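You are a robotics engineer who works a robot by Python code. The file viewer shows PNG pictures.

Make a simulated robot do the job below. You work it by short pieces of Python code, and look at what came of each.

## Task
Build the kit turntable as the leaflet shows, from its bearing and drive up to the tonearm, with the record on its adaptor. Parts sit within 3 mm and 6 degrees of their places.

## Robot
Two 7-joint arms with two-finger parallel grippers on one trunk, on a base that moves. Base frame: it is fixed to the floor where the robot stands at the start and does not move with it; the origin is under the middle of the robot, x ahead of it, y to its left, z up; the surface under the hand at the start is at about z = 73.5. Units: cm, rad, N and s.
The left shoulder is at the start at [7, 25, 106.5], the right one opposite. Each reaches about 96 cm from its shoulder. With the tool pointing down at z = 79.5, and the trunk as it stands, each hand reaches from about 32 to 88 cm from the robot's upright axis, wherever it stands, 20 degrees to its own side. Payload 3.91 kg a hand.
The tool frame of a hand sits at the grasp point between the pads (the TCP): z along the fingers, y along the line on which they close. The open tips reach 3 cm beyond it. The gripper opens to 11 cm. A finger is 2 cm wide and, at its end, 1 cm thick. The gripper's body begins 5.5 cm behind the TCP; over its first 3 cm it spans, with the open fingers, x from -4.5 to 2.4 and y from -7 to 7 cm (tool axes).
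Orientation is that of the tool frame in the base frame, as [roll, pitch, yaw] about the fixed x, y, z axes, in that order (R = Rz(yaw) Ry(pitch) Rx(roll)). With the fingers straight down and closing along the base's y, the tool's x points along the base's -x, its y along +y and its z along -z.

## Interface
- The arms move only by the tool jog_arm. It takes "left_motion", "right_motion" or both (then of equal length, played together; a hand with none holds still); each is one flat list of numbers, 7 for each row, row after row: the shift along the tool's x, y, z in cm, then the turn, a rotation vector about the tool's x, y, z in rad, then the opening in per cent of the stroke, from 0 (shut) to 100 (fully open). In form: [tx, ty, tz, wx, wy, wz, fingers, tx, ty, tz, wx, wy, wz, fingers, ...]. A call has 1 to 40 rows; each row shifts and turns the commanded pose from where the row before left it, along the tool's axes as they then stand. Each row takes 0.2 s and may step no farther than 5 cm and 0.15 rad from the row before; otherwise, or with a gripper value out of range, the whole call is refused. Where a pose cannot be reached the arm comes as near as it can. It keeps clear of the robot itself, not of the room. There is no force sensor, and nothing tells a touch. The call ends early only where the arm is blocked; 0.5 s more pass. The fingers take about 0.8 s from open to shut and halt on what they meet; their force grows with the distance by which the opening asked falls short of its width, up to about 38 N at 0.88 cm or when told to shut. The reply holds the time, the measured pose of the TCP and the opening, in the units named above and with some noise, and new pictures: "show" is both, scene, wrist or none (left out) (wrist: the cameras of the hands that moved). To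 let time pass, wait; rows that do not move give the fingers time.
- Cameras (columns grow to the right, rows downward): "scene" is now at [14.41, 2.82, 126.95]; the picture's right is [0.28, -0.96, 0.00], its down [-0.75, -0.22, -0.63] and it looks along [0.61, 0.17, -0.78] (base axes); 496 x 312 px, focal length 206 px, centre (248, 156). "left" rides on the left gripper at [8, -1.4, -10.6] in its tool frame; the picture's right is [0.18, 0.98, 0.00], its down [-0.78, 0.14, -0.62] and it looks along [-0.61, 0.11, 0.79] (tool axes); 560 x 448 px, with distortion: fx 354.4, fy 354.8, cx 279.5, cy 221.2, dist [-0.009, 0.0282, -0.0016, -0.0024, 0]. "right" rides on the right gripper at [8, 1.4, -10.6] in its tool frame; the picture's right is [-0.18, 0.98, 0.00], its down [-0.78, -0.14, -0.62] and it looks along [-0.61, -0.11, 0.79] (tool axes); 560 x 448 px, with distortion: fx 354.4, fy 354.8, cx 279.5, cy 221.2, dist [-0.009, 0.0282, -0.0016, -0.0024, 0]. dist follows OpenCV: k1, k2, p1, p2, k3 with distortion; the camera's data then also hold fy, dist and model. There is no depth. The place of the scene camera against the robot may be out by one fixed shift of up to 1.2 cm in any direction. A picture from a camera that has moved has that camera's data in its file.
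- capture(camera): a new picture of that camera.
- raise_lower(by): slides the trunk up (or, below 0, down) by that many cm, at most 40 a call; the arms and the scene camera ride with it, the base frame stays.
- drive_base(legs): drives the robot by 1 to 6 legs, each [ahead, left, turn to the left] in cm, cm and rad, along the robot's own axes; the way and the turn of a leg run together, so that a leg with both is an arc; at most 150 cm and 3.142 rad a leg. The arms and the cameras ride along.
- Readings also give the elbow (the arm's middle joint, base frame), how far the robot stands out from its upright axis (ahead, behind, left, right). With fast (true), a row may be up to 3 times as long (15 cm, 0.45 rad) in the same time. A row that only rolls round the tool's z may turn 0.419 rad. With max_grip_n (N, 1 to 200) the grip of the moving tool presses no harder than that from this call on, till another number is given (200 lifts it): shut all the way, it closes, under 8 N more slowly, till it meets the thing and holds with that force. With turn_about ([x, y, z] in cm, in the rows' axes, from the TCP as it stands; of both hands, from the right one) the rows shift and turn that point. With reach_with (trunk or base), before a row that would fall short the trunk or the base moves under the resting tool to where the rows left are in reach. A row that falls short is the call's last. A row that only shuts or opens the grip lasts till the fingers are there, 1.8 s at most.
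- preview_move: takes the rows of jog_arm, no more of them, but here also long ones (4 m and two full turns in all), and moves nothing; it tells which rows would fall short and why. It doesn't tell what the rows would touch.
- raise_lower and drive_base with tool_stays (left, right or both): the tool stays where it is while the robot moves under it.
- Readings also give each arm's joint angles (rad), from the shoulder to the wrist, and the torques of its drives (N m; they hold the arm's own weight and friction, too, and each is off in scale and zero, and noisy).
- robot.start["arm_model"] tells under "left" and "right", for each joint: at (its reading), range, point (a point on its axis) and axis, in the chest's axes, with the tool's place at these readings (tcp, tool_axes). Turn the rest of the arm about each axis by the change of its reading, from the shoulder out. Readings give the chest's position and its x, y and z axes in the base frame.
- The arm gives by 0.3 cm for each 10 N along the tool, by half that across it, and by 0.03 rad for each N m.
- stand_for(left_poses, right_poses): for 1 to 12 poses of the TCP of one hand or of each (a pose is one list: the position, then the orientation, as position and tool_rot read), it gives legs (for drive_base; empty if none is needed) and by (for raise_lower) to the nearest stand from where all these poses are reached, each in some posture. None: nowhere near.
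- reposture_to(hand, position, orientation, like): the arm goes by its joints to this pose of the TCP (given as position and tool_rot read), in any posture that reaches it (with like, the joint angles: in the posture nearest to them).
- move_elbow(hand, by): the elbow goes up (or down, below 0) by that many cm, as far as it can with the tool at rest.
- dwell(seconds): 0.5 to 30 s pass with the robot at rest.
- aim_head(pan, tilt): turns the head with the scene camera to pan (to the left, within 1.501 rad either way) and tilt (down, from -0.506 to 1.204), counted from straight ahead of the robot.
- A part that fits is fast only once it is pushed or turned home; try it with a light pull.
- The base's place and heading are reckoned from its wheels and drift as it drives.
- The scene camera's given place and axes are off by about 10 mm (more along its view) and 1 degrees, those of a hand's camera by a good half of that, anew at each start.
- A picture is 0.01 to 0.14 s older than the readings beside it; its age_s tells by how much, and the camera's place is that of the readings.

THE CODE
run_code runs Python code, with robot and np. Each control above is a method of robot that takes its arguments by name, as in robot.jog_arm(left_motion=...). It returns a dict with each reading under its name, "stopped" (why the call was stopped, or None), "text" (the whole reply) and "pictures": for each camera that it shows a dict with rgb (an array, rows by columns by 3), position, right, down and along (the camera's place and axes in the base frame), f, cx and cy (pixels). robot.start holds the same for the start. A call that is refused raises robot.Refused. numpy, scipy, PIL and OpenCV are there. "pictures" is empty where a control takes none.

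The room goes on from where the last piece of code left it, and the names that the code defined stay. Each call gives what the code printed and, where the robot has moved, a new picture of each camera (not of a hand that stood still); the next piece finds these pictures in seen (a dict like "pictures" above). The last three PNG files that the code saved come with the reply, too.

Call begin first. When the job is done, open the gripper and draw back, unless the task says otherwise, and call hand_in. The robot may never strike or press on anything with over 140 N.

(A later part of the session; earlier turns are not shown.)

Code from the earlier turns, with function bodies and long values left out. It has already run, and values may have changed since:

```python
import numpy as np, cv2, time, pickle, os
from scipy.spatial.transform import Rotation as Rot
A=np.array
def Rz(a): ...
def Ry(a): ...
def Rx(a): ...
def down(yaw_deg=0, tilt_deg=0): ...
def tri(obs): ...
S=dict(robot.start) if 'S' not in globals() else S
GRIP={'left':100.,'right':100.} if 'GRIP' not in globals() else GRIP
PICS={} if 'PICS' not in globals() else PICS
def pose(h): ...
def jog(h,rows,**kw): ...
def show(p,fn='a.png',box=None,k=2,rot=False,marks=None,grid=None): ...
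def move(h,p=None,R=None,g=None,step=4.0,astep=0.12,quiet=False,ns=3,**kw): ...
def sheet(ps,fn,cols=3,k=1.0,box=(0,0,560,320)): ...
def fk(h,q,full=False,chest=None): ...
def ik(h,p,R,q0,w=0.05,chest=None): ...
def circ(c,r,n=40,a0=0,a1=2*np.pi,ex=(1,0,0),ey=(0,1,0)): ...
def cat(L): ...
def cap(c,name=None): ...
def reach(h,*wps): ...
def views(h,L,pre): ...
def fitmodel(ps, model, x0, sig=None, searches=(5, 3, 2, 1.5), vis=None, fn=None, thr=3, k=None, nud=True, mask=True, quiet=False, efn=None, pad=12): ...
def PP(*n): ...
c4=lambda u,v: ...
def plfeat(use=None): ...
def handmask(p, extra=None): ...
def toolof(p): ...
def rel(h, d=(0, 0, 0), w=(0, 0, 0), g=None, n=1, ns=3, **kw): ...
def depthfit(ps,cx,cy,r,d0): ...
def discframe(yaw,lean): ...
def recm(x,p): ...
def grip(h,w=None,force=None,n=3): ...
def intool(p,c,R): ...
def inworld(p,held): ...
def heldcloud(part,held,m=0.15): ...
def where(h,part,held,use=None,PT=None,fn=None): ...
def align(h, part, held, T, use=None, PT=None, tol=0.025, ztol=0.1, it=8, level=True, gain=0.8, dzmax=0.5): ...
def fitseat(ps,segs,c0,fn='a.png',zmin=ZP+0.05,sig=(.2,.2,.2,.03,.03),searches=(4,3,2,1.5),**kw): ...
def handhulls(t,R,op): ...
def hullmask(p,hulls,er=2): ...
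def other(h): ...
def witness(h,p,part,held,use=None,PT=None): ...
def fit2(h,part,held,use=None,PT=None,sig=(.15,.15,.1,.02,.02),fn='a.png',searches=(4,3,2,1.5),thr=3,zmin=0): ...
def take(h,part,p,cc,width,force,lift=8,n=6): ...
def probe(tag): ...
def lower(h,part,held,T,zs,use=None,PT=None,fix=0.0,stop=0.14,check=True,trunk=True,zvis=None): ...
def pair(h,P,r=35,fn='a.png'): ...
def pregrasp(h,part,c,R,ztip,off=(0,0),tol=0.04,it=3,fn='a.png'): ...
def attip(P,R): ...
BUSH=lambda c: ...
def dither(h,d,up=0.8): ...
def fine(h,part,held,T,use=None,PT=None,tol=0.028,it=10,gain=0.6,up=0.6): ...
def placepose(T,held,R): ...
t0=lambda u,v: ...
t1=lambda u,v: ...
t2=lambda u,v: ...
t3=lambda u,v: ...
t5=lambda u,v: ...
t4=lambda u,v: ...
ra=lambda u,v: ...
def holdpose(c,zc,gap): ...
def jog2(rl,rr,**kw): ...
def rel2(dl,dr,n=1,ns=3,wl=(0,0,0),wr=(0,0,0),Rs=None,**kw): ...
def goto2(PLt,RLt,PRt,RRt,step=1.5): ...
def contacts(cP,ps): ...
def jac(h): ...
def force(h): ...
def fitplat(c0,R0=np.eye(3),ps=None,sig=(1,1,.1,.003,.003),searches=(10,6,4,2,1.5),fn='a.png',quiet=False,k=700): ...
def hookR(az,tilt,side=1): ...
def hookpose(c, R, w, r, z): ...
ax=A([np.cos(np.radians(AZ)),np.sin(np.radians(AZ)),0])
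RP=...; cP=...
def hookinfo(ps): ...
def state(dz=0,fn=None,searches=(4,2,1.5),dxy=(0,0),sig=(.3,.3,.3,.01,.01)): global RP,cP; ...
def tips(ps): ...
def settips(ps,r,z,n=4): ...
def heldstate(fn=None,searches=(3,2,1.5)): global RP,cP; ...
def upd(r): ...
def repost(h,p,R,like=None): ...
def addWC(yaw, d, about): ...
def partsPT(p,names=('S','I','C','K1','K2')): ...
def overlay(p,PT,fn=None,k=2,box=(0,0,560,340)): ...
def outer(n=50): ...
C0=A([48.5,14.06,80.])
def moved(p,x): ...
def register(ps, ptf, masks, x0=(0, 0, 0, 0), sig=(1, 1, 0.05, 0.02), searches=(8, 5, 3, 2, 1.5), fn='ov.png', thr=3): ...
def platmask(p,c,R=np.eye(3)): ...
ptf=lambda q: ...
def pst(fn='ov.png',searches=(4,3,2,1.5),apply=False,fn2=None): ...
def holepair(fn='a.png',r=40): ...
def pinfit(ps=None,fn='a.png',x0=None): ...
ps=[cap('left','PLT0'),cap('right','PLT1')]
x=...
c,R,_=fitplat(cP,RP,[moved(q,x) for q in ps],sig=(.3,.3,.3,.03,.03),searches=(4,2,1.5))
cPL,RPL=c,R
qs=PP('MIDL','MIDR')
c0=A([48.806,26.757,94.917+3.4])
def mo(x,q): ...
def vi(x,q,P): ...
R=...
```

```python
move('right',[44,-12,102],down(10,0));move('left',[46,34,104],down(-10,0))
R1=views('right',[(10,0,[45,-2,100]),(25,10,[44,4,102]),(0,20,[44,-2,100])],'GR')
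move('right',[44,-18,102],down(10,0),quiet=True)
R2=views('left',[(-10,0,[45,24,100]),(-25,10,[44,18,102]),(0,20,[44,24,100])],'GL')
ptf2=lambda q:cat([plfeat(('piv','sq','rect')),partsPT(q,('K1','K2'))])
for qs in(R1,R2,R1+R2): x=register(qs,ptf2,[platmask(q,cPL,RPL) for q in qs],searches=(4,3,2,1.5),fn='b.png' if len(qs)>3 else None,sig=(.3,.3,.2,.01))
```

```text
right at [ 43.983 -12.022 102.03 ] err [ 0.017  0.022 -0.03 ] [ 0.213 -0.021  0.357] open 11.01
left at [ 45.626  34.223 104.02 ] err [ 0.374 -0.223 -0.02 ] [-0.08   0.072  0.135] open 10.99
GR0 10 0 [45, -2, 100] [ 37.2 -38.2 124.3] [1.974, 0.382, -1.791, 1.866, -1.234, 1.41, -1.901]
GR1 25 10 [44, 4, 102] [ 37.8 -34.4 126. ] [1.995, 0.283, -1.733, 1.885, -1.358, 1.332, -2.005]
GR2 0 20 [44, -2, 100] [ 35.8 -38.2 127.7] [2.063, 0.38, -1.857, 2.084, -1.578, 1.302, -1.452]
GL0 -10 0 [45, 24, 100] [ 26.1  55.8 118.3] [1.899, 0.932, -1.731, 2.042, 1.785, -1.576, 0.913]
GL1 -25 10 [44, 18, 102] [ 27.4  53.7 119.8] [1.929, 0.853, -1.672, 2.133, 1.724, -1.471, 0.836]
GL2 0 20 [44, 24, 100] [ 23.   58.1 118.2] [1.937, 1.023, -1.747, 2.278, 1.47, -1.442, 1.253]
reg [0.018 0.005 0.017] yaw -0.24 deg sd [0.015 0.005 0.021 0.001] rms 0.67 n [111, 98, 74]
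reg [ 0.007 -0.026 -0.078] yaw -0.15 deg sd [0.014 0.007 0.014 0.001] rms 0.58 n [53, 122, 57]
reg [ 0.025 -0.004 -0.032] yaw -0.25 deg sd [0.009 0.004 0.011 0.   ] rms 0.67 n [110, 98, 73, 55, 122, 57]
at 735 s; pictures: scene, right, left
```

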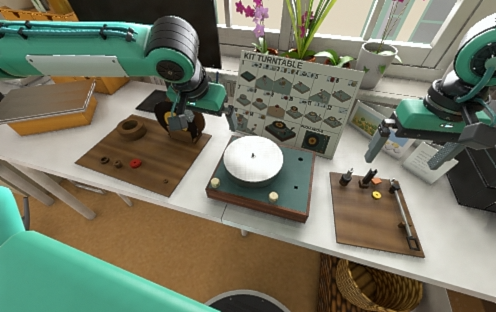

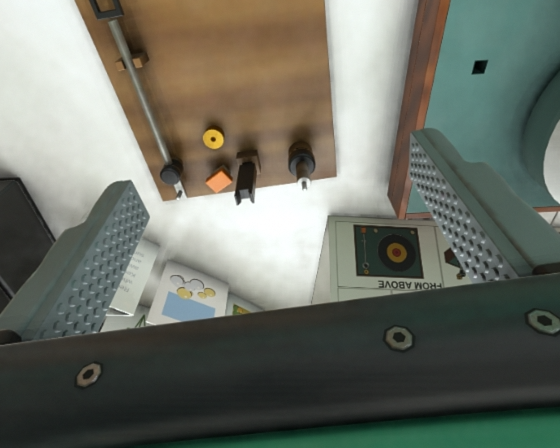

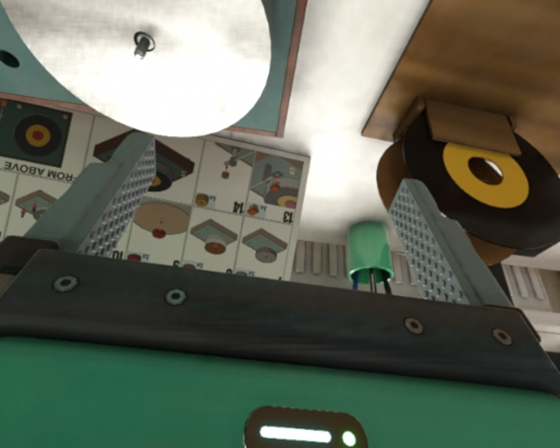

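```python
addWC(np.radians(-0.22),[0.02,-0.005,0],C0)
move('left',[46,36,104],down(0,10),quiet=True)
qs=views('left',[(0,15,[48,44,102]),(0,-10,[58,46,103]),(60,0,[57,41,102]),(100,0,[62,40,102])],'MK')
sheet([show(q,None,box=(0,0,560,320),k=1.6,rot=True).point(lambda v:int(255*(v/255)**0.7)) for q in qs],'a.png',cols=2)
```

```text
WC [0.321 0.415 0.   ] [0.    0.    0.508]
MK0 0 15 [48, 44, 102] [ 12.   63.8 114.1] [1.957, 1.346, -1.726, 1.962, 1.583, -1.527, 0.613]
MK1 0 -10 [58, 46, 103] [ 25.5  56.4 117.8] [1.894, 0.949, -1.778, 1.309, 1.794, -1.836, 0.358]
MK2 60 0 [57, 41, 102] [ 23.6  57.8 118.1] [1.929, 1.005, -1.801, 1.55, 1.756, -1.641, 1.58]
MK3 100 0 [62, 40, 102] [ 27.7  54.5 119.2] [1.915, 0.869, -1.845, 1.353, 1.785, -1.613, 2.203]
at 745 s; pictures: scene, left, a.png
```

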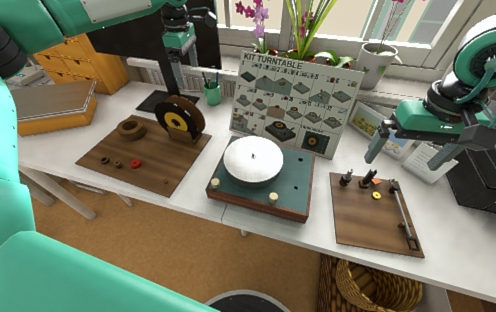

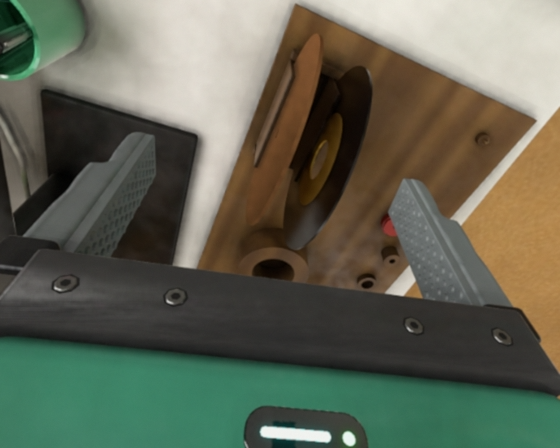

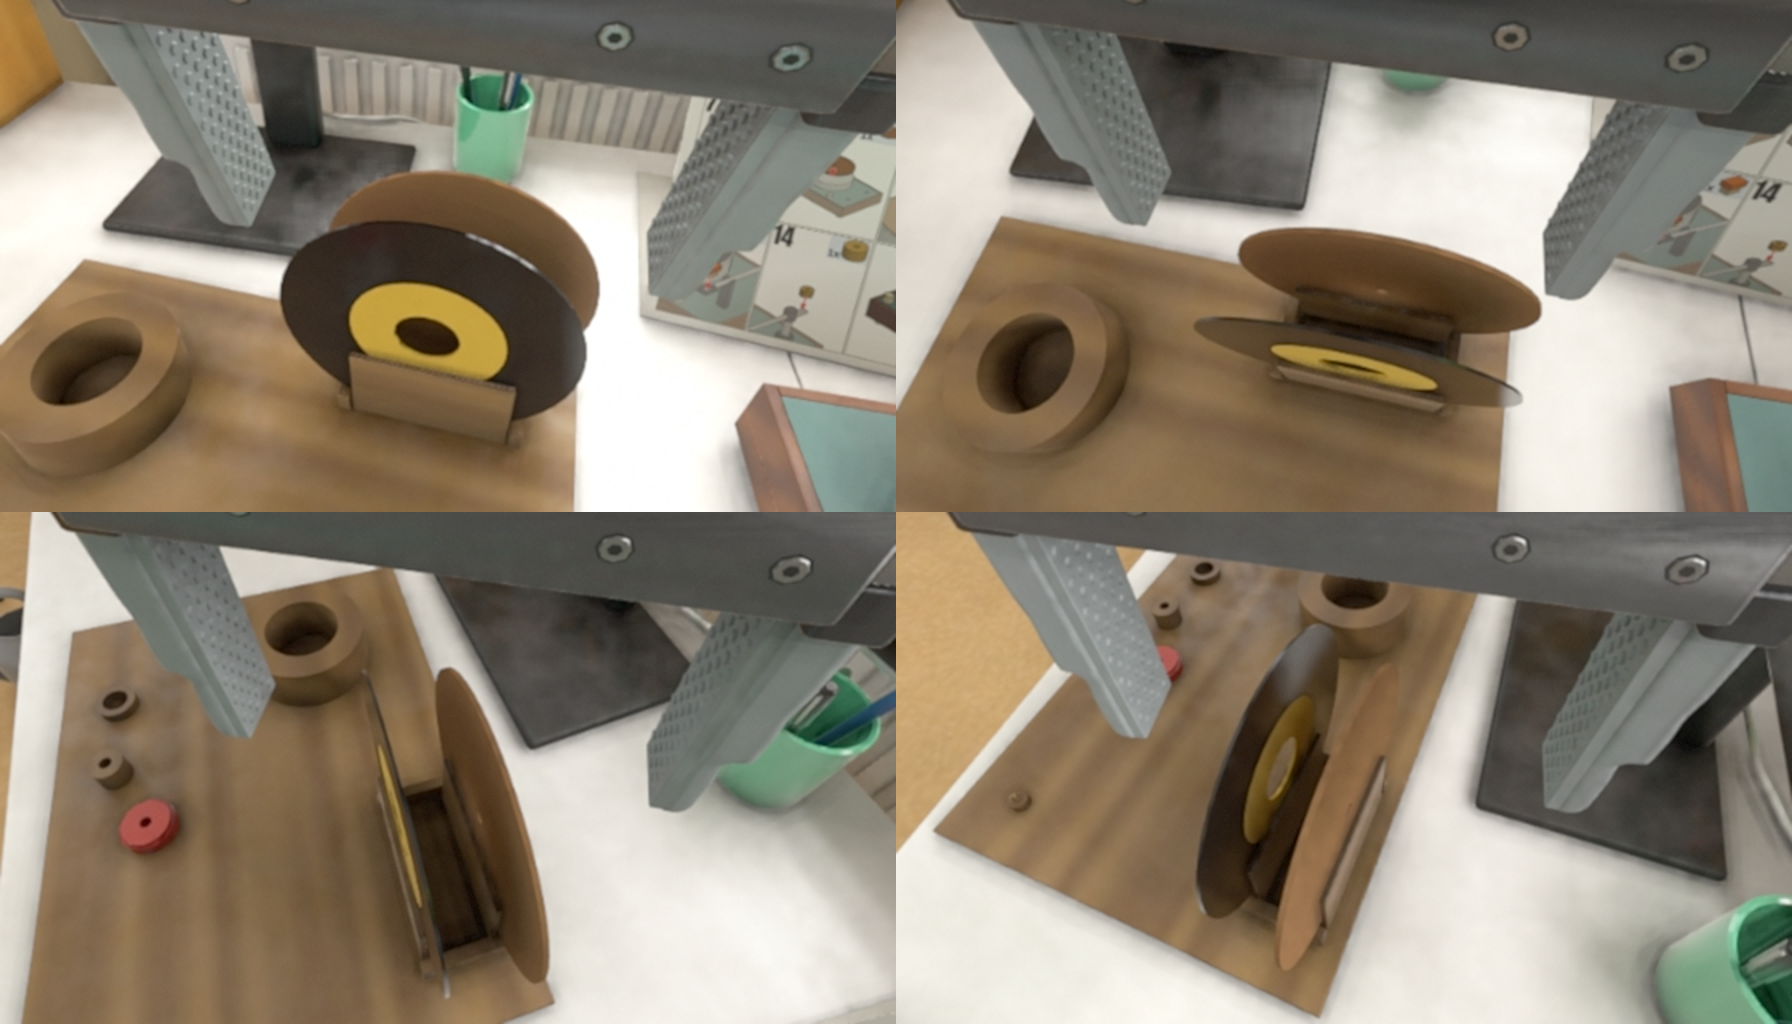

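```python
src='''
def discR(a,b): return Rz(a)@Ry(np.pi/2+b)   # column 2: normal, near +x
def discsegs(r,t,rh,lab=None): return [(r,0,t,'tb'),(rh,0,t,'tbx')]+([(lab,0,t,'tbx')] if lab else [])
def discpts(o,c,R,r,t,rh,lab=None,n=120):
    # c: middle of the disc. gives points, tangents, visibility
    s=np.sign((o-c)@R[:,2]);L=[circ([0,0,s*t/2],r,n),circ([0,0,-s*t/2],r,n),circ([0,0,s*t/2],rh,32)]+([circ([0,0,s*t/2],lab,48)] if lab else [])
    P,T=cat(L);ol=(o-c)@R;v=np.ones(len(P),bool);Q=P[n:2*n];v[n:2*n]=((ol[:2]-Q[:,:2])*Q[:,:2]).sum(1)>0
    return c+P@R.T,T@R.T,v
def behind(o,P,c,R,r):
    n=R[:,2];t=((c-o)@n)/((P-o)@n+1e-12);Q=o+(P-o)*t[:,None];return (t>0)&(t<1)&(np.linalg.norm(Q-c,axis=1)<r+0.1)
'''
open('lib18.py','w').write(src);exec(src)
qs=PP('MK0','MK1','MK2','MK3')
for q in qs: q['mask']=handmask(q)
def mk(lab,occ=None):
    def mo(x,q):
        # keep the count fixed
        P,T,v=discpts(q['position'],x[:3],discR(x[3],x[4]),x[5],x[6],x[7],x[8] if lab else None);return P,T
    def vi(x,q,P):
        v=discpts(q['position'],x[:3],discR(x[3],x[4]),x[5],x[6],x[7],x[8] if lab else None)[2]&(P[:,2]>80.3)
        if occ is not None: v&=~behind(q['position'],P,occ[:3],discR(occ[3],occ[4]),occ[5])
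        return v
    return mo,vi
mo,vi=mk(True);XR,_=fitmodel(qs,mo,[55.9,45.73,83.1,0,0,8.75,0.2,1.9,4.4],[.5,.5,.3,.1,.05,.2,.1,.1,.3],(10,6,4,3,2,1.5),vi,'a.png',k=450)
mo,vi=mk(False,XR);XM,_=fitmodel(qs,mo,[XR[0]+3.2,XR[1],83.1,XR[3],0,8.75,0.3,0.4],[.8,.5,.3,.1,.05,.3,.1,.05],(12,8,6,4,3,2,1.5),vi,'b.png',k=450)
```

```text
fit [55.989 45.726 83.131 -0.028 -0.     8.701  0.175  1.87   4.518] sd [0.012 0.013 0.031 0.001 0.001 0.01  0.005 0.012 0.01 ] rms 0.56 n [179, 176, 170, 169]
fit [58.65  44.673 84.437 -0.037  0.091  8.155  0.195  0.234] sd [0.014 0.015 0.034 0.001 0.001 0.014 0.01  0.016] rms 0.89 n [97, 88, 72, 110]
at 745 s; pictures: a.png, b.png
```

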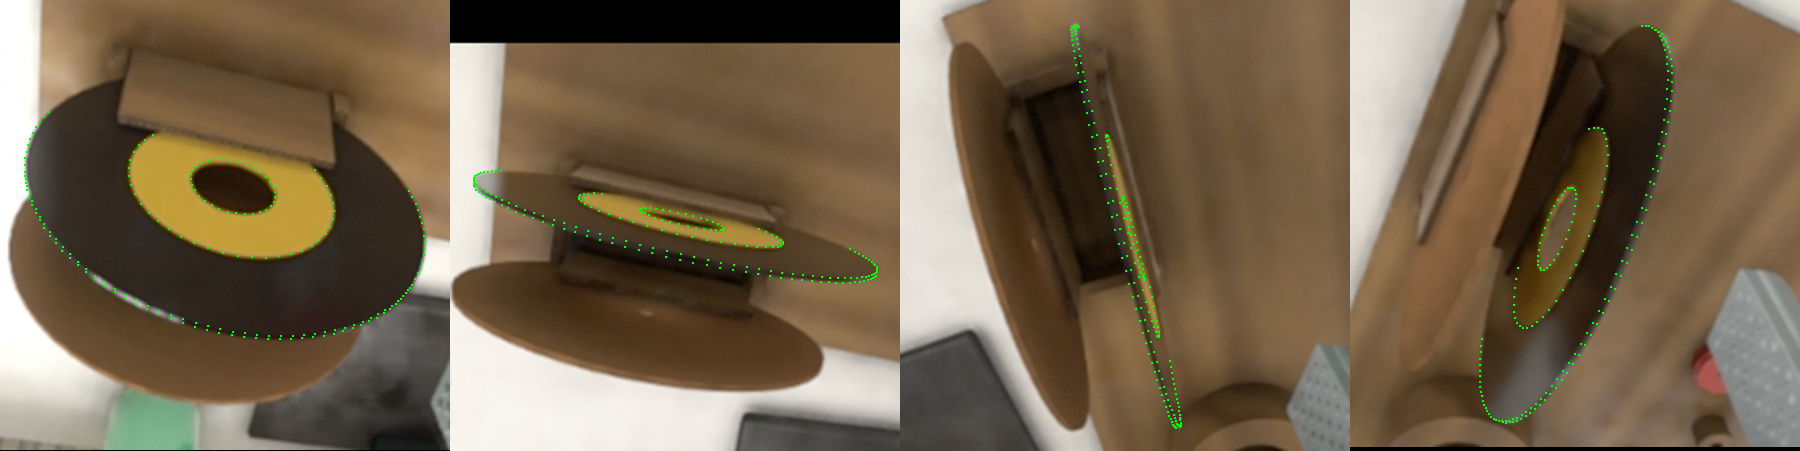

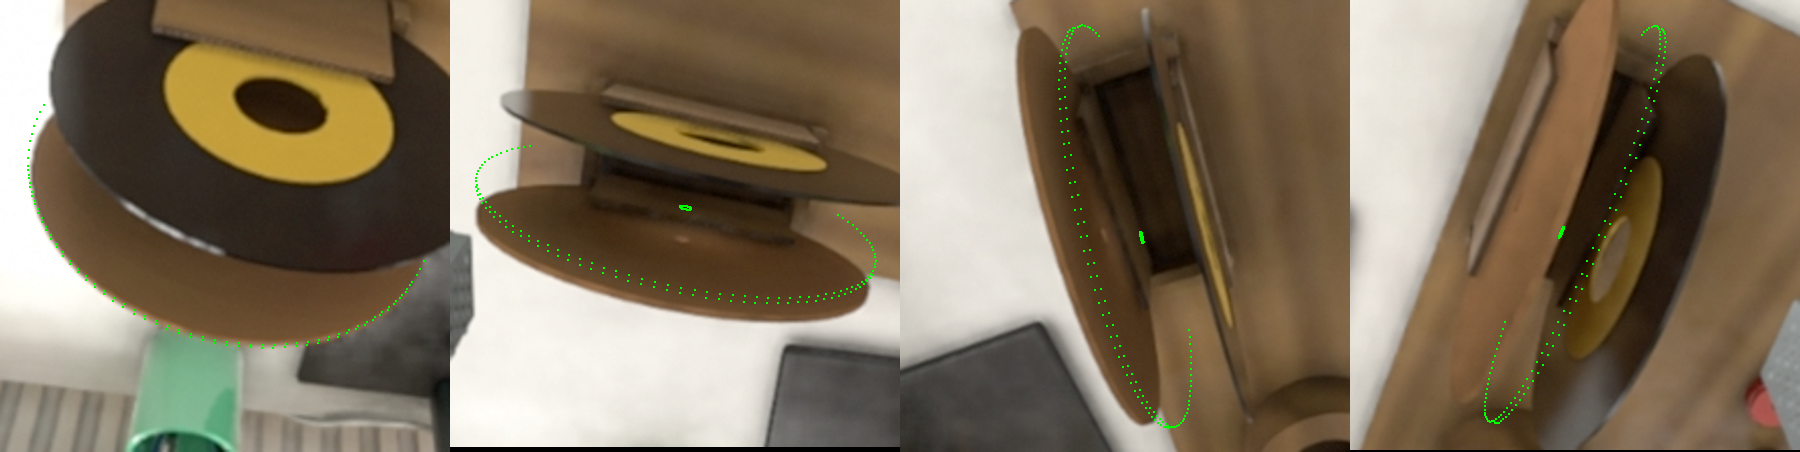

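```python
X,e=tri([(qs[1],(255.2,137)),(qs[2],(259.5,128.3))]);print(X,e)
mo,vi=mk(False,XR);XM,_=fitmodel(qs,mo,[X[0]+.15,X[1],X[2],XR[3],0,X[2]-74.4,0.3,0.4],[.5,.5,.3,.05,.03,.3,.1,.05],(6,4,3,2,1.5),vi,'b.png',k=480)
```

```text
[60.375 44.742 82.649] [0.008 0.008]
fit [60.483 44.764 82.876 -0.024  0.015  8.628  0.015  0.13 ] sd [0.014 0.014 0.033 0.001 0.001 0.012 0.006 0.016] rms 0.63 n [108, 148, 154, 141]
at 745 s; pictures: b.png
```

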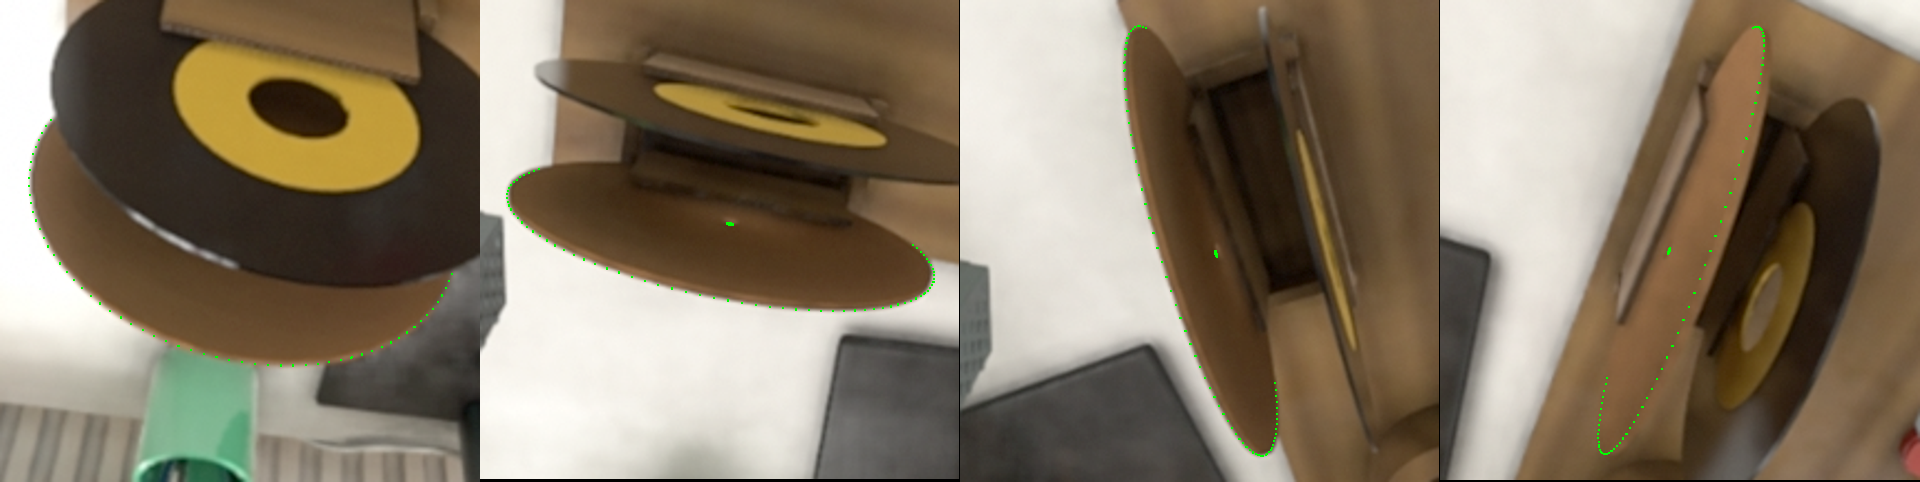

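```python
def flatR(az,tilt=0):
    # fingers point to the centre from azimuth az; tool y down; tilt>0: far edge lower
    a=np.radians(az);z=-A([np.cos(a),np.sin(a),0]);y=A([0,0,-1.]);R=np.c_[np.cross(y,z),y,z];return R@Rx(-np.radians(tilt))
print(flatR(115,4)[:,2])
for az in(100,115,130,145):
    R=flatR(az);P=A([48.45,13.93,85.2])-R[:,2]*10.1
    for dz in(0,-8):
        ch=A(S['chest position'])+[0,0,dz];q,e=ik('left',P,R,[1.6,0.9,-1.6,1.8,2.0,-1,0.3],chest=ch);print(az,dz,q,'%.3f'%e,fk('left',q,True,chest=ch)[2][[3,5]].round(1).tolist())
Rm=Rz(XM[3])@down(90,0)
move('left',[60.4,44.76,97.5],Rm,g=2.2/11*100)
q=cap('left','MK4');q['mask']=handmask(q);qs=PP('MK0','MK1','MK2','MK3')+[q]
def mo(x,q): return discpts(q['position'],x[:3],discR(x[3],x[4]),x[5],x[6],x[7])[:2]
def silh(o,P,c,R,r,t,n=120):
    # only the outline: near-face rim on the far side, far-face rim on the near side
    ol=(o-c)@R;Q=(P-c)@R;out=((ol[:2]-Q[:,:2])*Q[:,:2]).sum(1)>0;v=np.ones(len(P),bool);v[:n]=~out[:n];v[n:2*n]=out[n:2*n];return v
def vi(x,q,P): return silh(q['position'],P,x[:3],discR(x[3],x[4]),x[5],x[6])&(P[:,2]>80.3)&~behind(q['position'],P,XR[:3],discR(XR[3],XR[4]),XR[5])&(np.arange(len(P))<240)
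XM,_=fitmodel(qs,mo,[60.45,44.76,82.9,-0.026,0,8.55,0.3,0.4],[.3,.3,.3,.05,.03,.3,.03,.05],(4,3,2,1.5),vi,'b.png',k=400)
show(q,'a.png',box=(130,0,430,300),k=3,rot=True)
```

```text
[ 0.422 -0.904 -0.07 ]
100 0 [ 0.474  1.105 -0.859  1.775  2.852 -0.863 -0.291] 0.000 [[11.9, 60.0, 94.2], [43.4, 42.6, 85.2]]
100 -8 [ 0.552  1.184 -0.807  1.893  2.852 -0.813 -0.132] 0.000 [[11.8, 61.4, 89.5], [43.4, 42.6, 85.2]]
115 0 [ 0.125  1.118 -0.574  1.99   2.852 -0.528 -0.348] 0.000 [[5.9, 60.4, 92.6], [36.1, 40.3, 85.2]]
115 -8 [ 0.198  1.226 -0.522  2.115  2.852 -0.455 -0.177] 0.001 [[6.5, 62.2, 88.9], [36.1, 40.3, 85.2]]
130 0 [ 1.12   1.298 -1.901  2.176  1.341  0.555  1.253] 0.000 [[13.0, 62.9, 104.7], [29.7, 36.2, 85.2]]
130 -8 [ 1.239  1.404 -1.818  2.314  1.464  0.395  1.25 ] 0.001 [[9.9, 64.0, 99.5], [29.7, 36.2, 85.2]]
145 0 [ 0.856  1.241 -1.716  2.318  1.891  0.745  0.608] 0.000 [[13.0, 62.1, 100.8], [24.6, 30.6, 85.2]]
145 -8 [ 1.076  1.332 -1.747  2.473  2.156  0.69   0.474] 0.000 [[11.8, 63.3, 97.0], [24.6, 30.6, 85.2]]
left at [60.229 44.928 97.23 ] err [ 0.171 -0.168  0.27 ] [-0.166  0.267 -0.158] open 2.2
fit [60.472 44.722 82.937 -0.029 -0.002  8.552  0.3    0.4  ] sd [0.014 0.014 0.033 0.001 0.001 0.012 0.013 0.05 ] rms 0.37 n [59, 69, 72, 63, 33]
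at 747 s; pictures: scene, left, b.png, a.png
```

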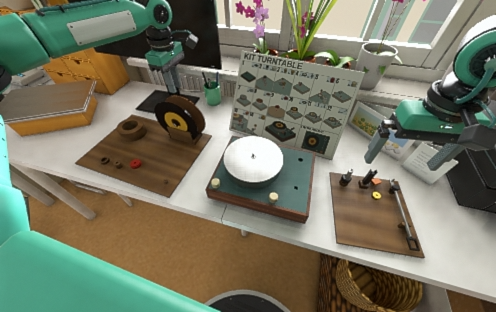

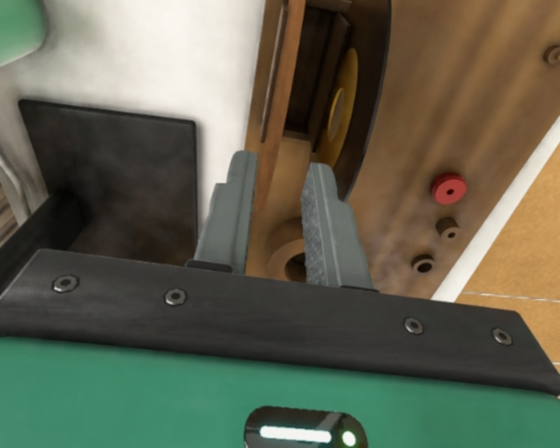

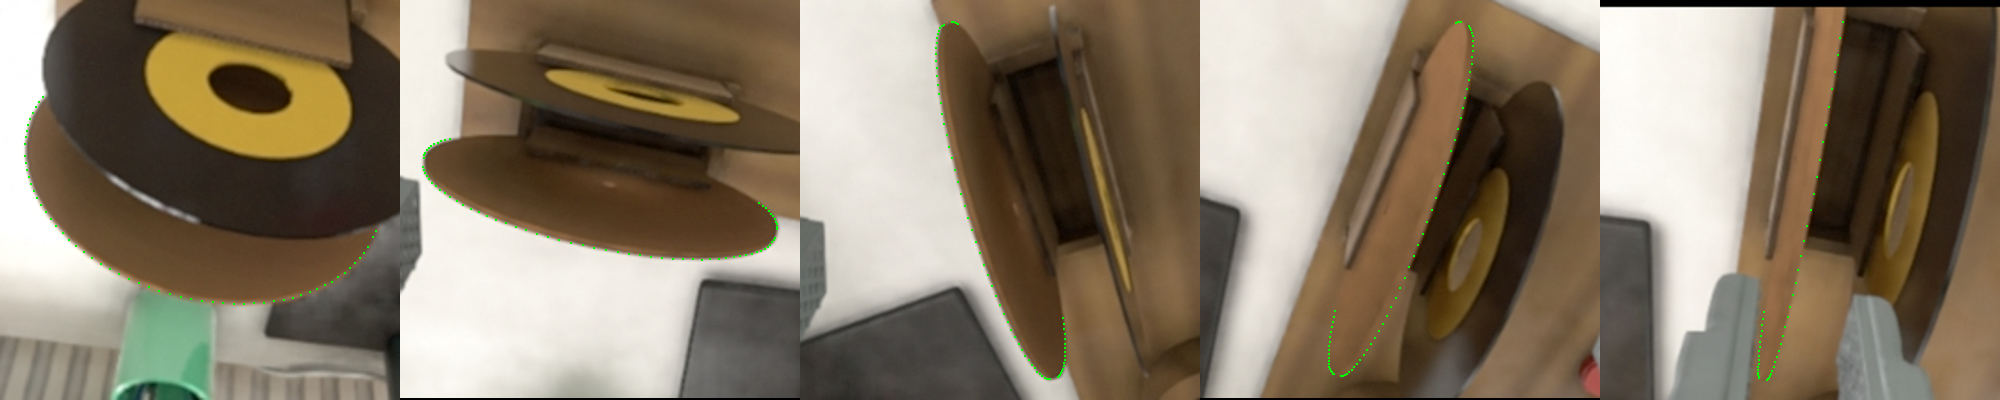

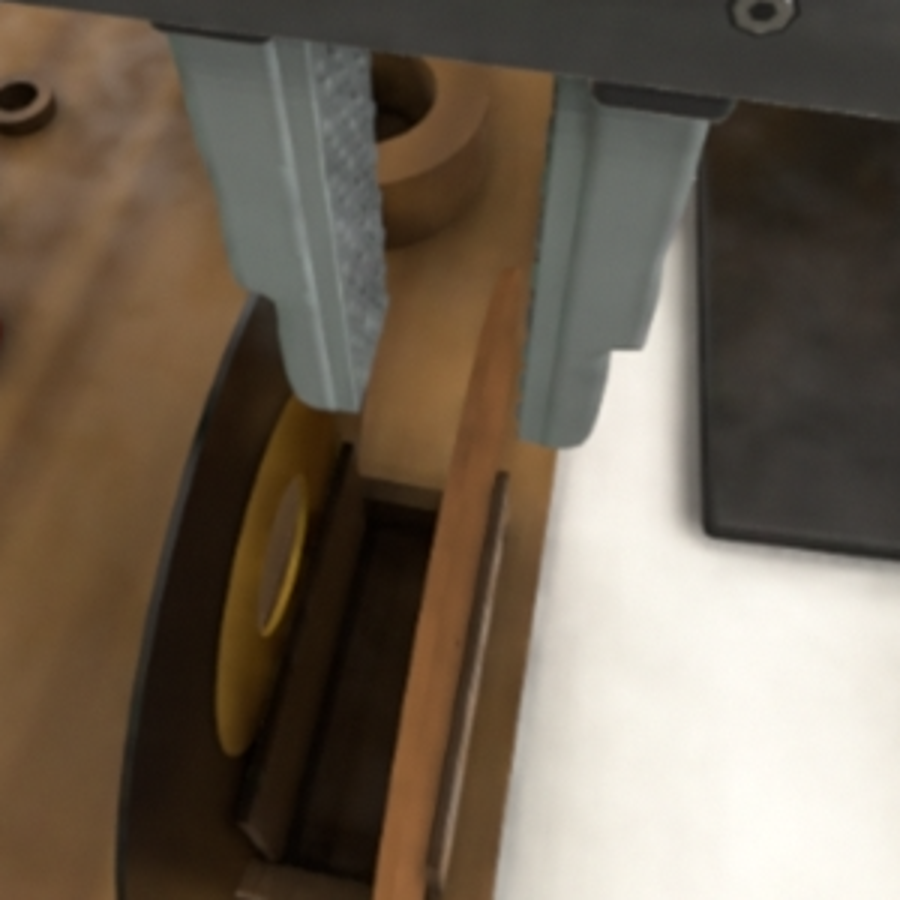

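```python
def goto(h,P,R,step=1.0,it=3,tol=0.06):
    for i in range(it):
        t,Rt=cap(h)['raw'];d=A(P,float)-t;w=Rot.from_matrix(R@Rt.T).as_rotvec()
        if np.linalg.norm(d)<tol and np.linalg.norm(w)<0.004: break
        if np.linalg.norm(w)<0.003: w=w*0
        rel(h,d,w,n=max(1,int(np.ceil(max(np.linalg.norm(d)/step,np.linalg.norm(w)/0.1)))))
    t,Rt=cap(h)['raw'];print(h,'err',A(P,float)-t,np.degrees(Rot.from_matrix(R@Rt.T).as_rotvec()))
Rm=Rz(XM[3])@down(90,0)
goto('left',[XM[0],XM[1],95.2],Rm)
goto('left',[XM[0],XM[1],XM[2]+XM[5]+1.5],Rm)
q=cap('left','MK5');q['mask']=handmask(q)
x,_=fitmodel([q],mo,XM,[.2,.01,.01,.02,.01,.001,.001,.001],(4,3,2,1.5),vi,'b.png',k=600,nud=False)
print(intool(q,x[:3]+[0,0,7.5],discR(x[3],x[4])))
show(q,'a.png',box=(130,0,430,300),k=2.5,rot=True)
```

```text
left err [-0.006  0.024 -0.029] [-0.063  0.164 -0.07 ]
left err [ 0.048 -0.215 -0.099] [0.011 0.152 0.193]
fit [60.524 44.726 82.941 -0.029 -0.001  8.552  0.3    0.4  ] sd [0.016 0.01  0.01  0.001 0.002 0.001 0.001 0.001] rms 0.47 n [50]
(array([ 0.207, -0.1  ,  2.647]), array([[-0.   , -1.   , -0.003],
       [ 0.001,  0.003, -1.   ],
       [ 1.   , -0.   ,  0.001]]))
at 752 s; pictures: scene, left, b.png, a.png
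```

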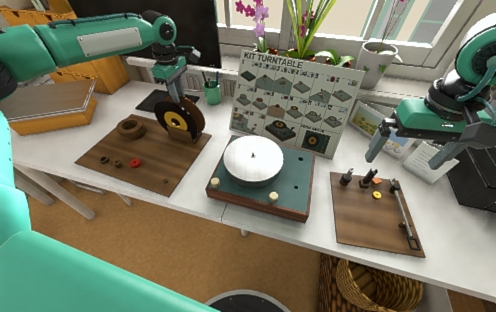

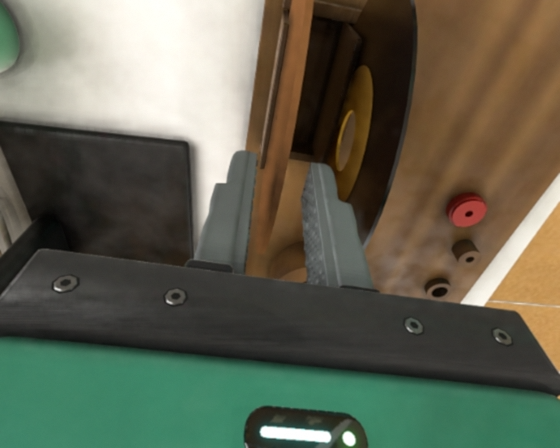

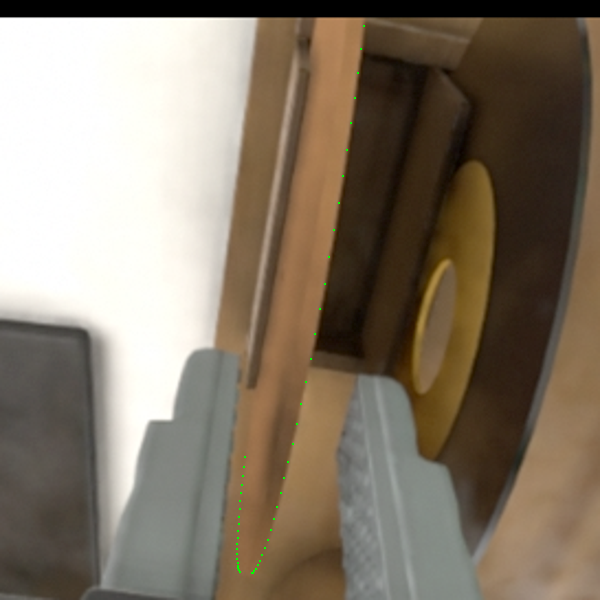

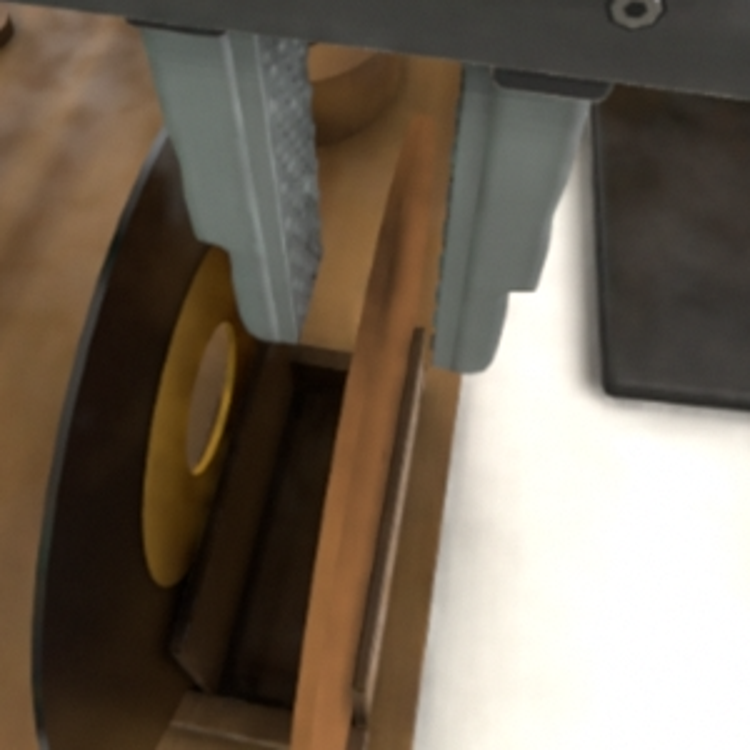

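```python
rel('left',[0.08,-0.15,-0.05],ns=4)
q=cap('left');q['mask']=handmask(q)
x,_=fitmodel([q],mo,XM,[.2,.01,.01,.02,.01,.001,.001,.001],(4,3,2,1.5),vi,None,k=600,nud=False)
hM=intool(q,x[:3],discR(x[3],x[4]));print(hM[0])
grip('left',1.0);grip('left',None,200,n=3)
rel('left',[0,0,2],n=4)
q=cap('left','MK6');q['mask']=handmask(q);c,R=inworld(q,hM);print(c)
x2,_=fitmodel([q],mo,np.r_[c,x[3:]],[.2,.1,.1,.02,.01,.001,.001,.001],(4,3,2,1.5),vi,'b.png',k=600,nud=False)
```

```text
fit [60.438 44.726 82.941 -0.028 -0.001  8.552  0.3    0.4  ] sd [0.016 0.01  0.01  0.001 0.002 0.001 0.001 0.001] rms 0.50 n [45]
[ 0.08  -0.004 10.035]
open 1.05
open 0.19
[60.606 44.674 84.953]
fit [60.616 44.673 84.952 -0.032 -0.001  8.552  0.3    0.4  ] sd [0.085 0.1   0.1   0.007 0.008 0.001 0.001 0.001] rms 0.14 n [13]
at 757 s; pictures: scene, left, b.png
```

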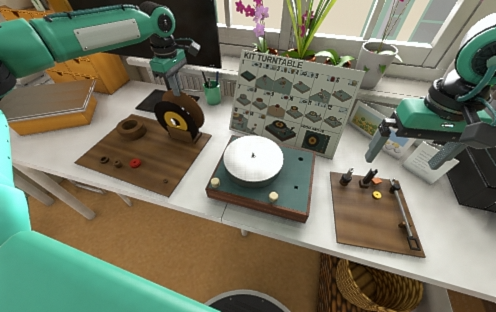

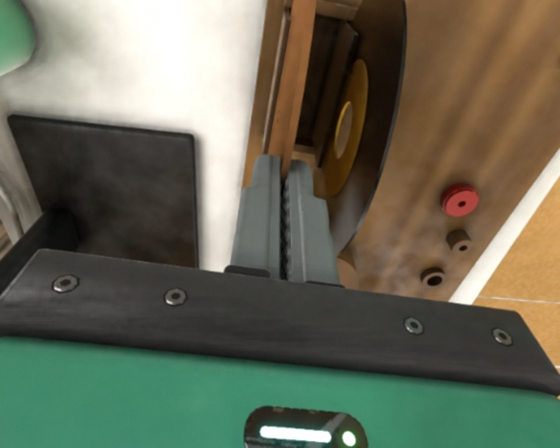

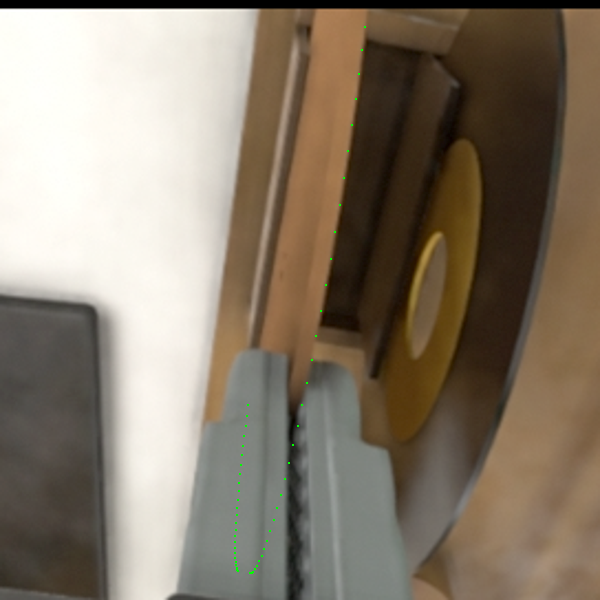

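```python
upd(robot.raise_lower(by=6.0));upd(robot.raise_lower(by=12.0))
q=cap('left');c,R=inworld(q,hM);print(c,S['left_joint angles'],S['left_elbow'],S['chest position'])
def pathrows(h,wps,held=None,step=3.0,astep=0.1):
    # wps: (point, R); with held, the point is that of the held thing
    p0,R0=pose(h);o=np.zeros(3) if held is None else held;c0=p0+R0@o;rows=[];Pp,Rp=p0,R0
    for c1,R1 in wps:
        c1=A(c1,float);dv=Rot.from_matrix(R0.T@R1).as_rotvec();n=max(1,int(np.ceil(max((np.linalg.norm(c1-c0)+np.linalg.norm(dv)*np.linalg.norm(o))/step,np.linalg.norm(dv)/astep))))
        for i in range(1,n+1):
            R=R0@Rot.from_rotvec(dv*i/n).as_matrix();P=c0+(c1-c0)*i/n-R@o
            rows.append(list(Rp.T@(P-Pp))+list(Rot.from_matrix(Rp.T@R).as_rotvec())+[GRIP[h]]);Pp,Rp=P,R
        c0,R0=c1,R1
    return rows
def pv(h,rows):
    t=robot.preview_move(**{h+'_motion':[float(x) for r in rows for x in r]})['text'];print(len(rows),t[:600]);return t.startswith('every row')
AZM=118
wps=[([52,32,103],down(AZM-90,0)),([48.45,14,103],flatR(AZM))]
pv('left',pathrows('left',wps,hM[0],step=5,astep=0.15))
R=flatR(AZM);P=A([48.45,13.93,103])-R[:,2]*10.1
for q0 in([1.2,1.2,-1.9,2.1,1.3,0.5,1.2],[0.2,1.1,-0.6,2,2.8,-0.5,-0.3],[1.6,1.0,-1.8,2,1.0,0.7,1.6]):
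    qq,e=ik('left',P,R,q0);print(qq,e,fk('left',qq,True)[2][3])
```

```text
[ 60.552  44.606 102.801] [1.848, 0.972, -1.892, 1.398, 1.738, -1.506, 1.934] [ 25.5  57.1 134. ] [ -4.627   0.221 128.11 ]
18 every row is in reach
[ 1.391  1.26  -2.125  2.039  0.874  0.62   1.785] 0.00022839730444837542 [ 15.447  62.608 124.689]
[ 0.064  1.112 -0.523  2.039  2.848 -0.452 -0.355] 4.092465336424709e-05 [  4.918  60.486 109.756]
[ 1.405  1.258 -2.141  2.039  0.882  0.624  1.779] 6.501150647334433e-05 [ 15.572  62.577 124.833]
at 760 s; pictures: scene, right, left
```

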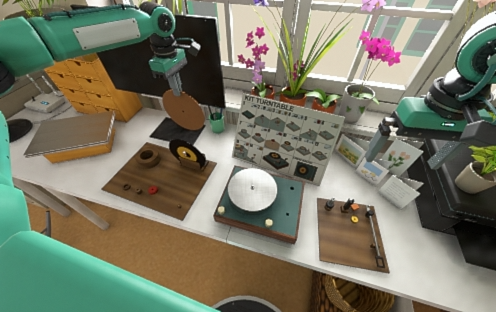

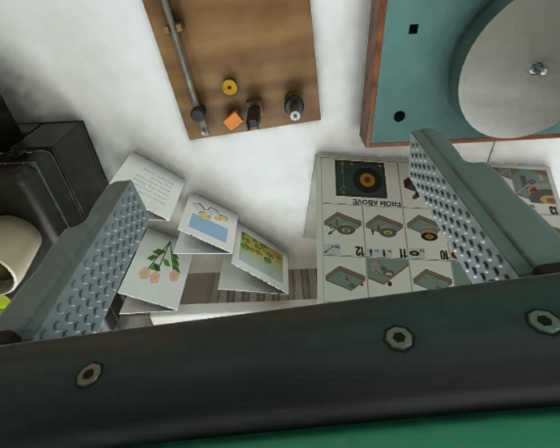

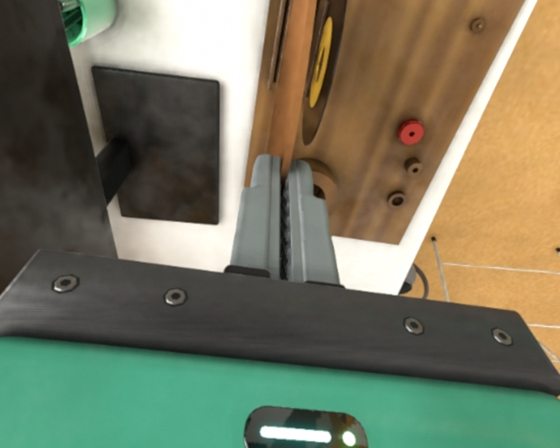

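```python
def gopath(h,wps,held=None,step=2.5,astep=0.08,ns=3):
    rows=pathrows(h,wps,held,step,astep);r=jog(h,rows+[[0,0,0,0,0,0,GRIP[h]]]*ns);p,R=pose(h);c=p+R@(np.zeros(3) if held is None else held)
    e=A(wps[-1][0])-c;w=np.degrees(Rot.from_matrix(wps[-1][1]@R.T).as_rotvec())
    print(h,'err',e,w,'q',S[h+'_joint angles'],'elbow',S[h+'_elbow'],'open',S[h+'_opening'])
    if np.linalg.norm(e)>1 or np.linalg.norm(w)>3 or r['stopped']: print(r['text'][:400]);raise RuntimeError('short')
gopath('left',wps[:1],hM[0])
for t,cc in((45,[50,22,103]),(20,[49,17,103]),(0,[48.45,14,103])): gopath('left',[(cc,flatR(AZM,t))],hM[0])
```

```text
left err [ 0.072 -0.032  0.025] [-0.111  0.135 -0.387] q [1.834, 0.991, -1.822, 1.829, 1.695, -1.503, 1.312] elbow [ 25.   57.6 134.5] open 0.19
left err [ 0.084 -0.056 -0.082] [ 0.067 -0.224  0.128] q [1.56, 1.363, -1.703, 2.114, 1.847, -0.724, 1.066] elbow [ 12.4  64.  128.4] open 0.0
left err [-0.152  0.196 -0.001] [-0.135 -0.007  0.128] q [1.089, 1.4, -1.515, 2.135, 2.635, -0.29, 0.101] elbow [  9.7  64.1 124.9] open 0.0
left err [ 0.053 -0.14  -0.042] [ 0.242  0.129 -0.215] q [0.049, 1.11, -0.51, 2.044, 2.847, -0.45, -0.361] elbow [  4.7  60.4 109.6] open 0.0
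at 771 s; pictures: scene, left
```

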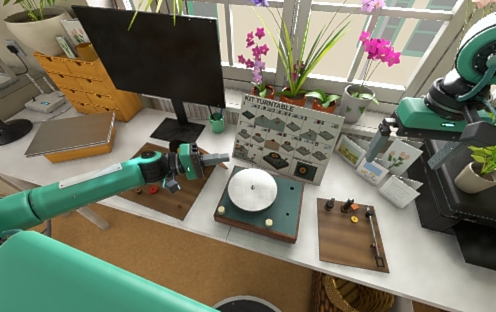

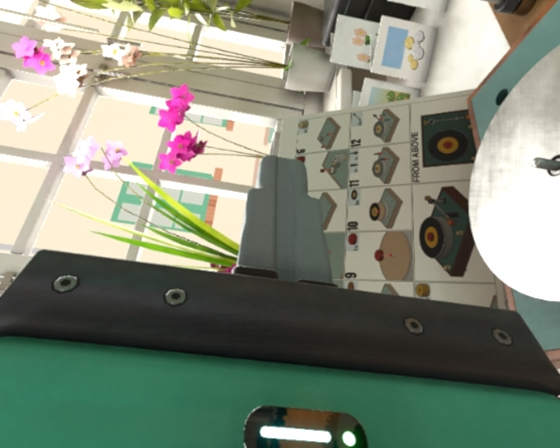

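```python
p=cap('scene','DROP0');show(p,'a.png',box=(90,90,330,260),k=6)
q=cap('right','DROP1');show(q,'b.png',k=2,rot=True)
```

```text
at 771 s; pictures: a.png, b.png
```

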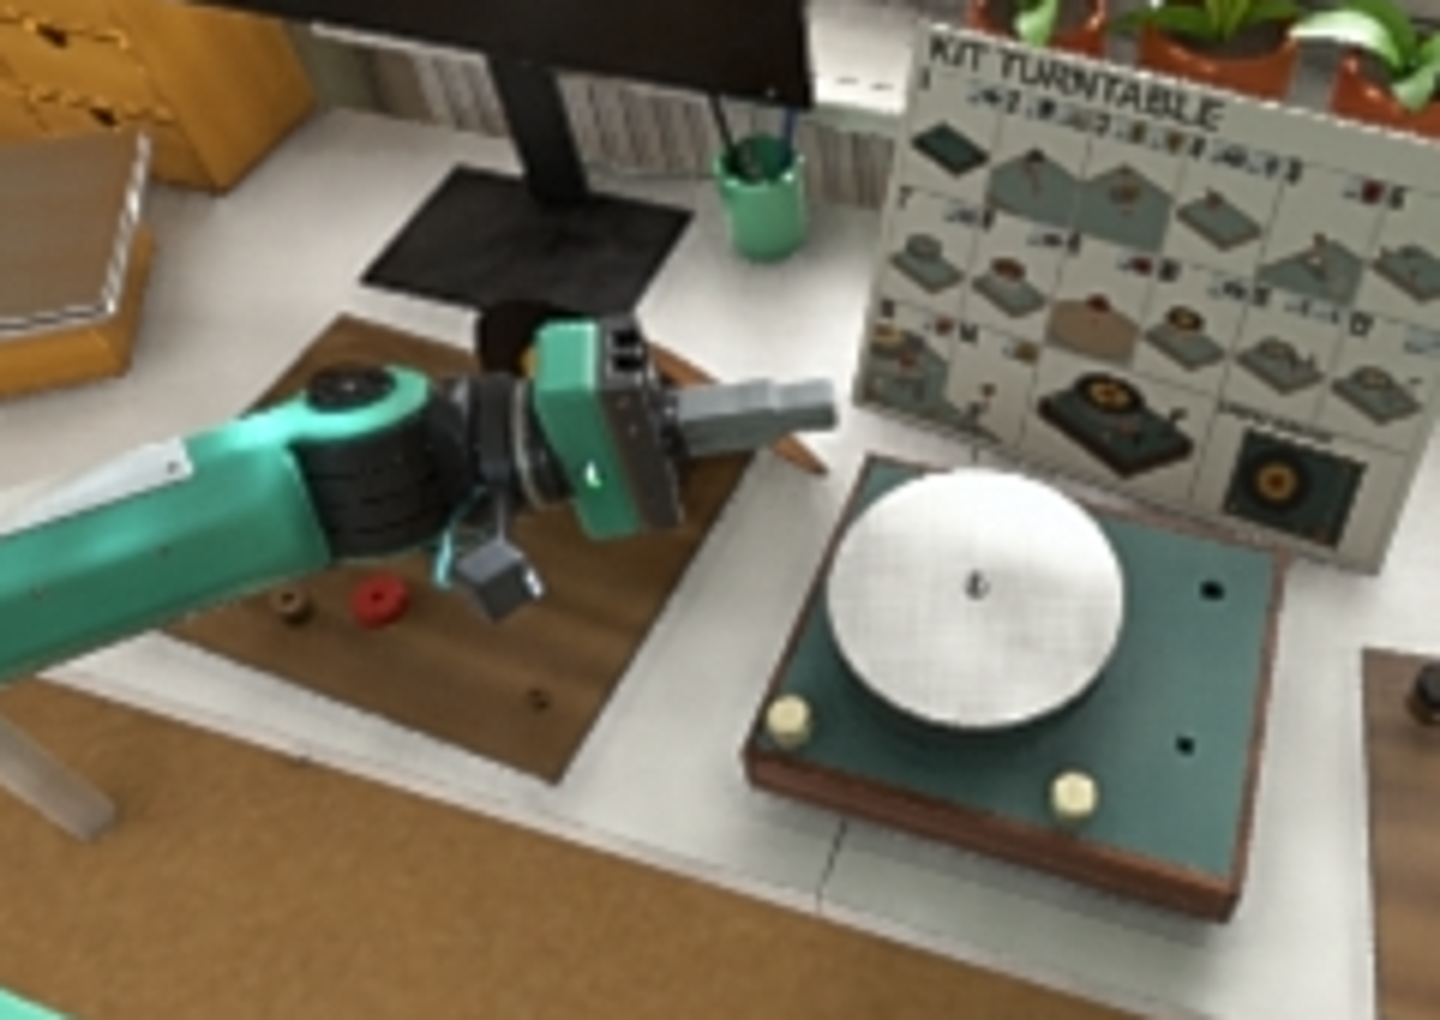

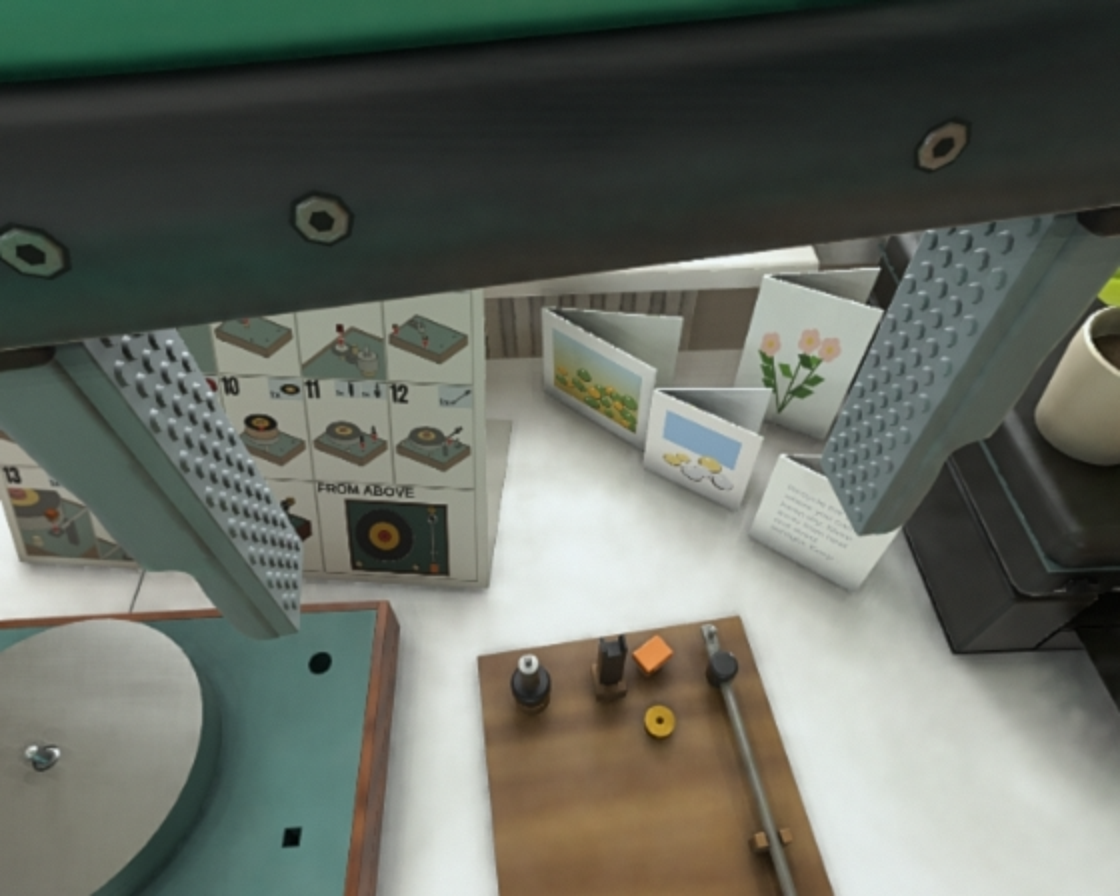

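```python
for t,cc in((20,[49,17,105]),(45,[50,22,105])): gopath('left',[(cc,flatR(AZM,t))],hM[0],step=4,astep=0.12,ns=0)
gopath('left',[([50,32,110],down(20,0))],step=4,astep=0.12)
grip('left',11)
qs=views('left',[(0,10,[50,35,106]),(50,5,[52,33,104]),(90,5,[58,33,104])],'DM')
sheet([show(q,None,box=(0,0,560,320),k=1.7,rot=True).point(lambda v:int(255*(v/255)**0.7)) for q in qs],'a.png',cols=2)
```

```text
left err [0.072 0.236 0.108] [-0.212  0.017  0.3  ] q [0.539, 1.375, -0.85, 2.157, 2.262, -0.391, 0.478] elbow [  8.   64.1 121.6] open 0.0
left err [-0.083 -0.077 -0.191] [ 0.013 -0.123 -0.101] q [0.925, 1.328, -0.925, 2.124, 1.754, -0.923, 1.141] elbow [ 11.7  63.6 122.8] open 0.0
left err [-0.083 -0.027  0.19 ] [-0.031  0.354  0.207] q [1.223, 1.002, -1.115, 1.901, 1.438, -1.773, 1.19] elbow [ 24.   57.7 121.9] open 0.0
open 11.0
DM0 0 10 [50, 35, 106] [ 19.6  60.3 121.2] [1.133, 1.119, -1.134, 1.986, 1.279, -1.56, 0.812]
DM1 50 5 [52, 33, 104] [ 23.8  57.3 119. ] [1.122, 0.972, -1.127, 1.861, 1.264, -1.71, 1.677]
DM2 90 5 [58, 33, 104] [ 27.9  53.5 117.7] [1.152, 0.831, -1.098, 1.62, 1.223, -1.782, 2.258]
at 783 s; pictures: scene, left, a.png
```

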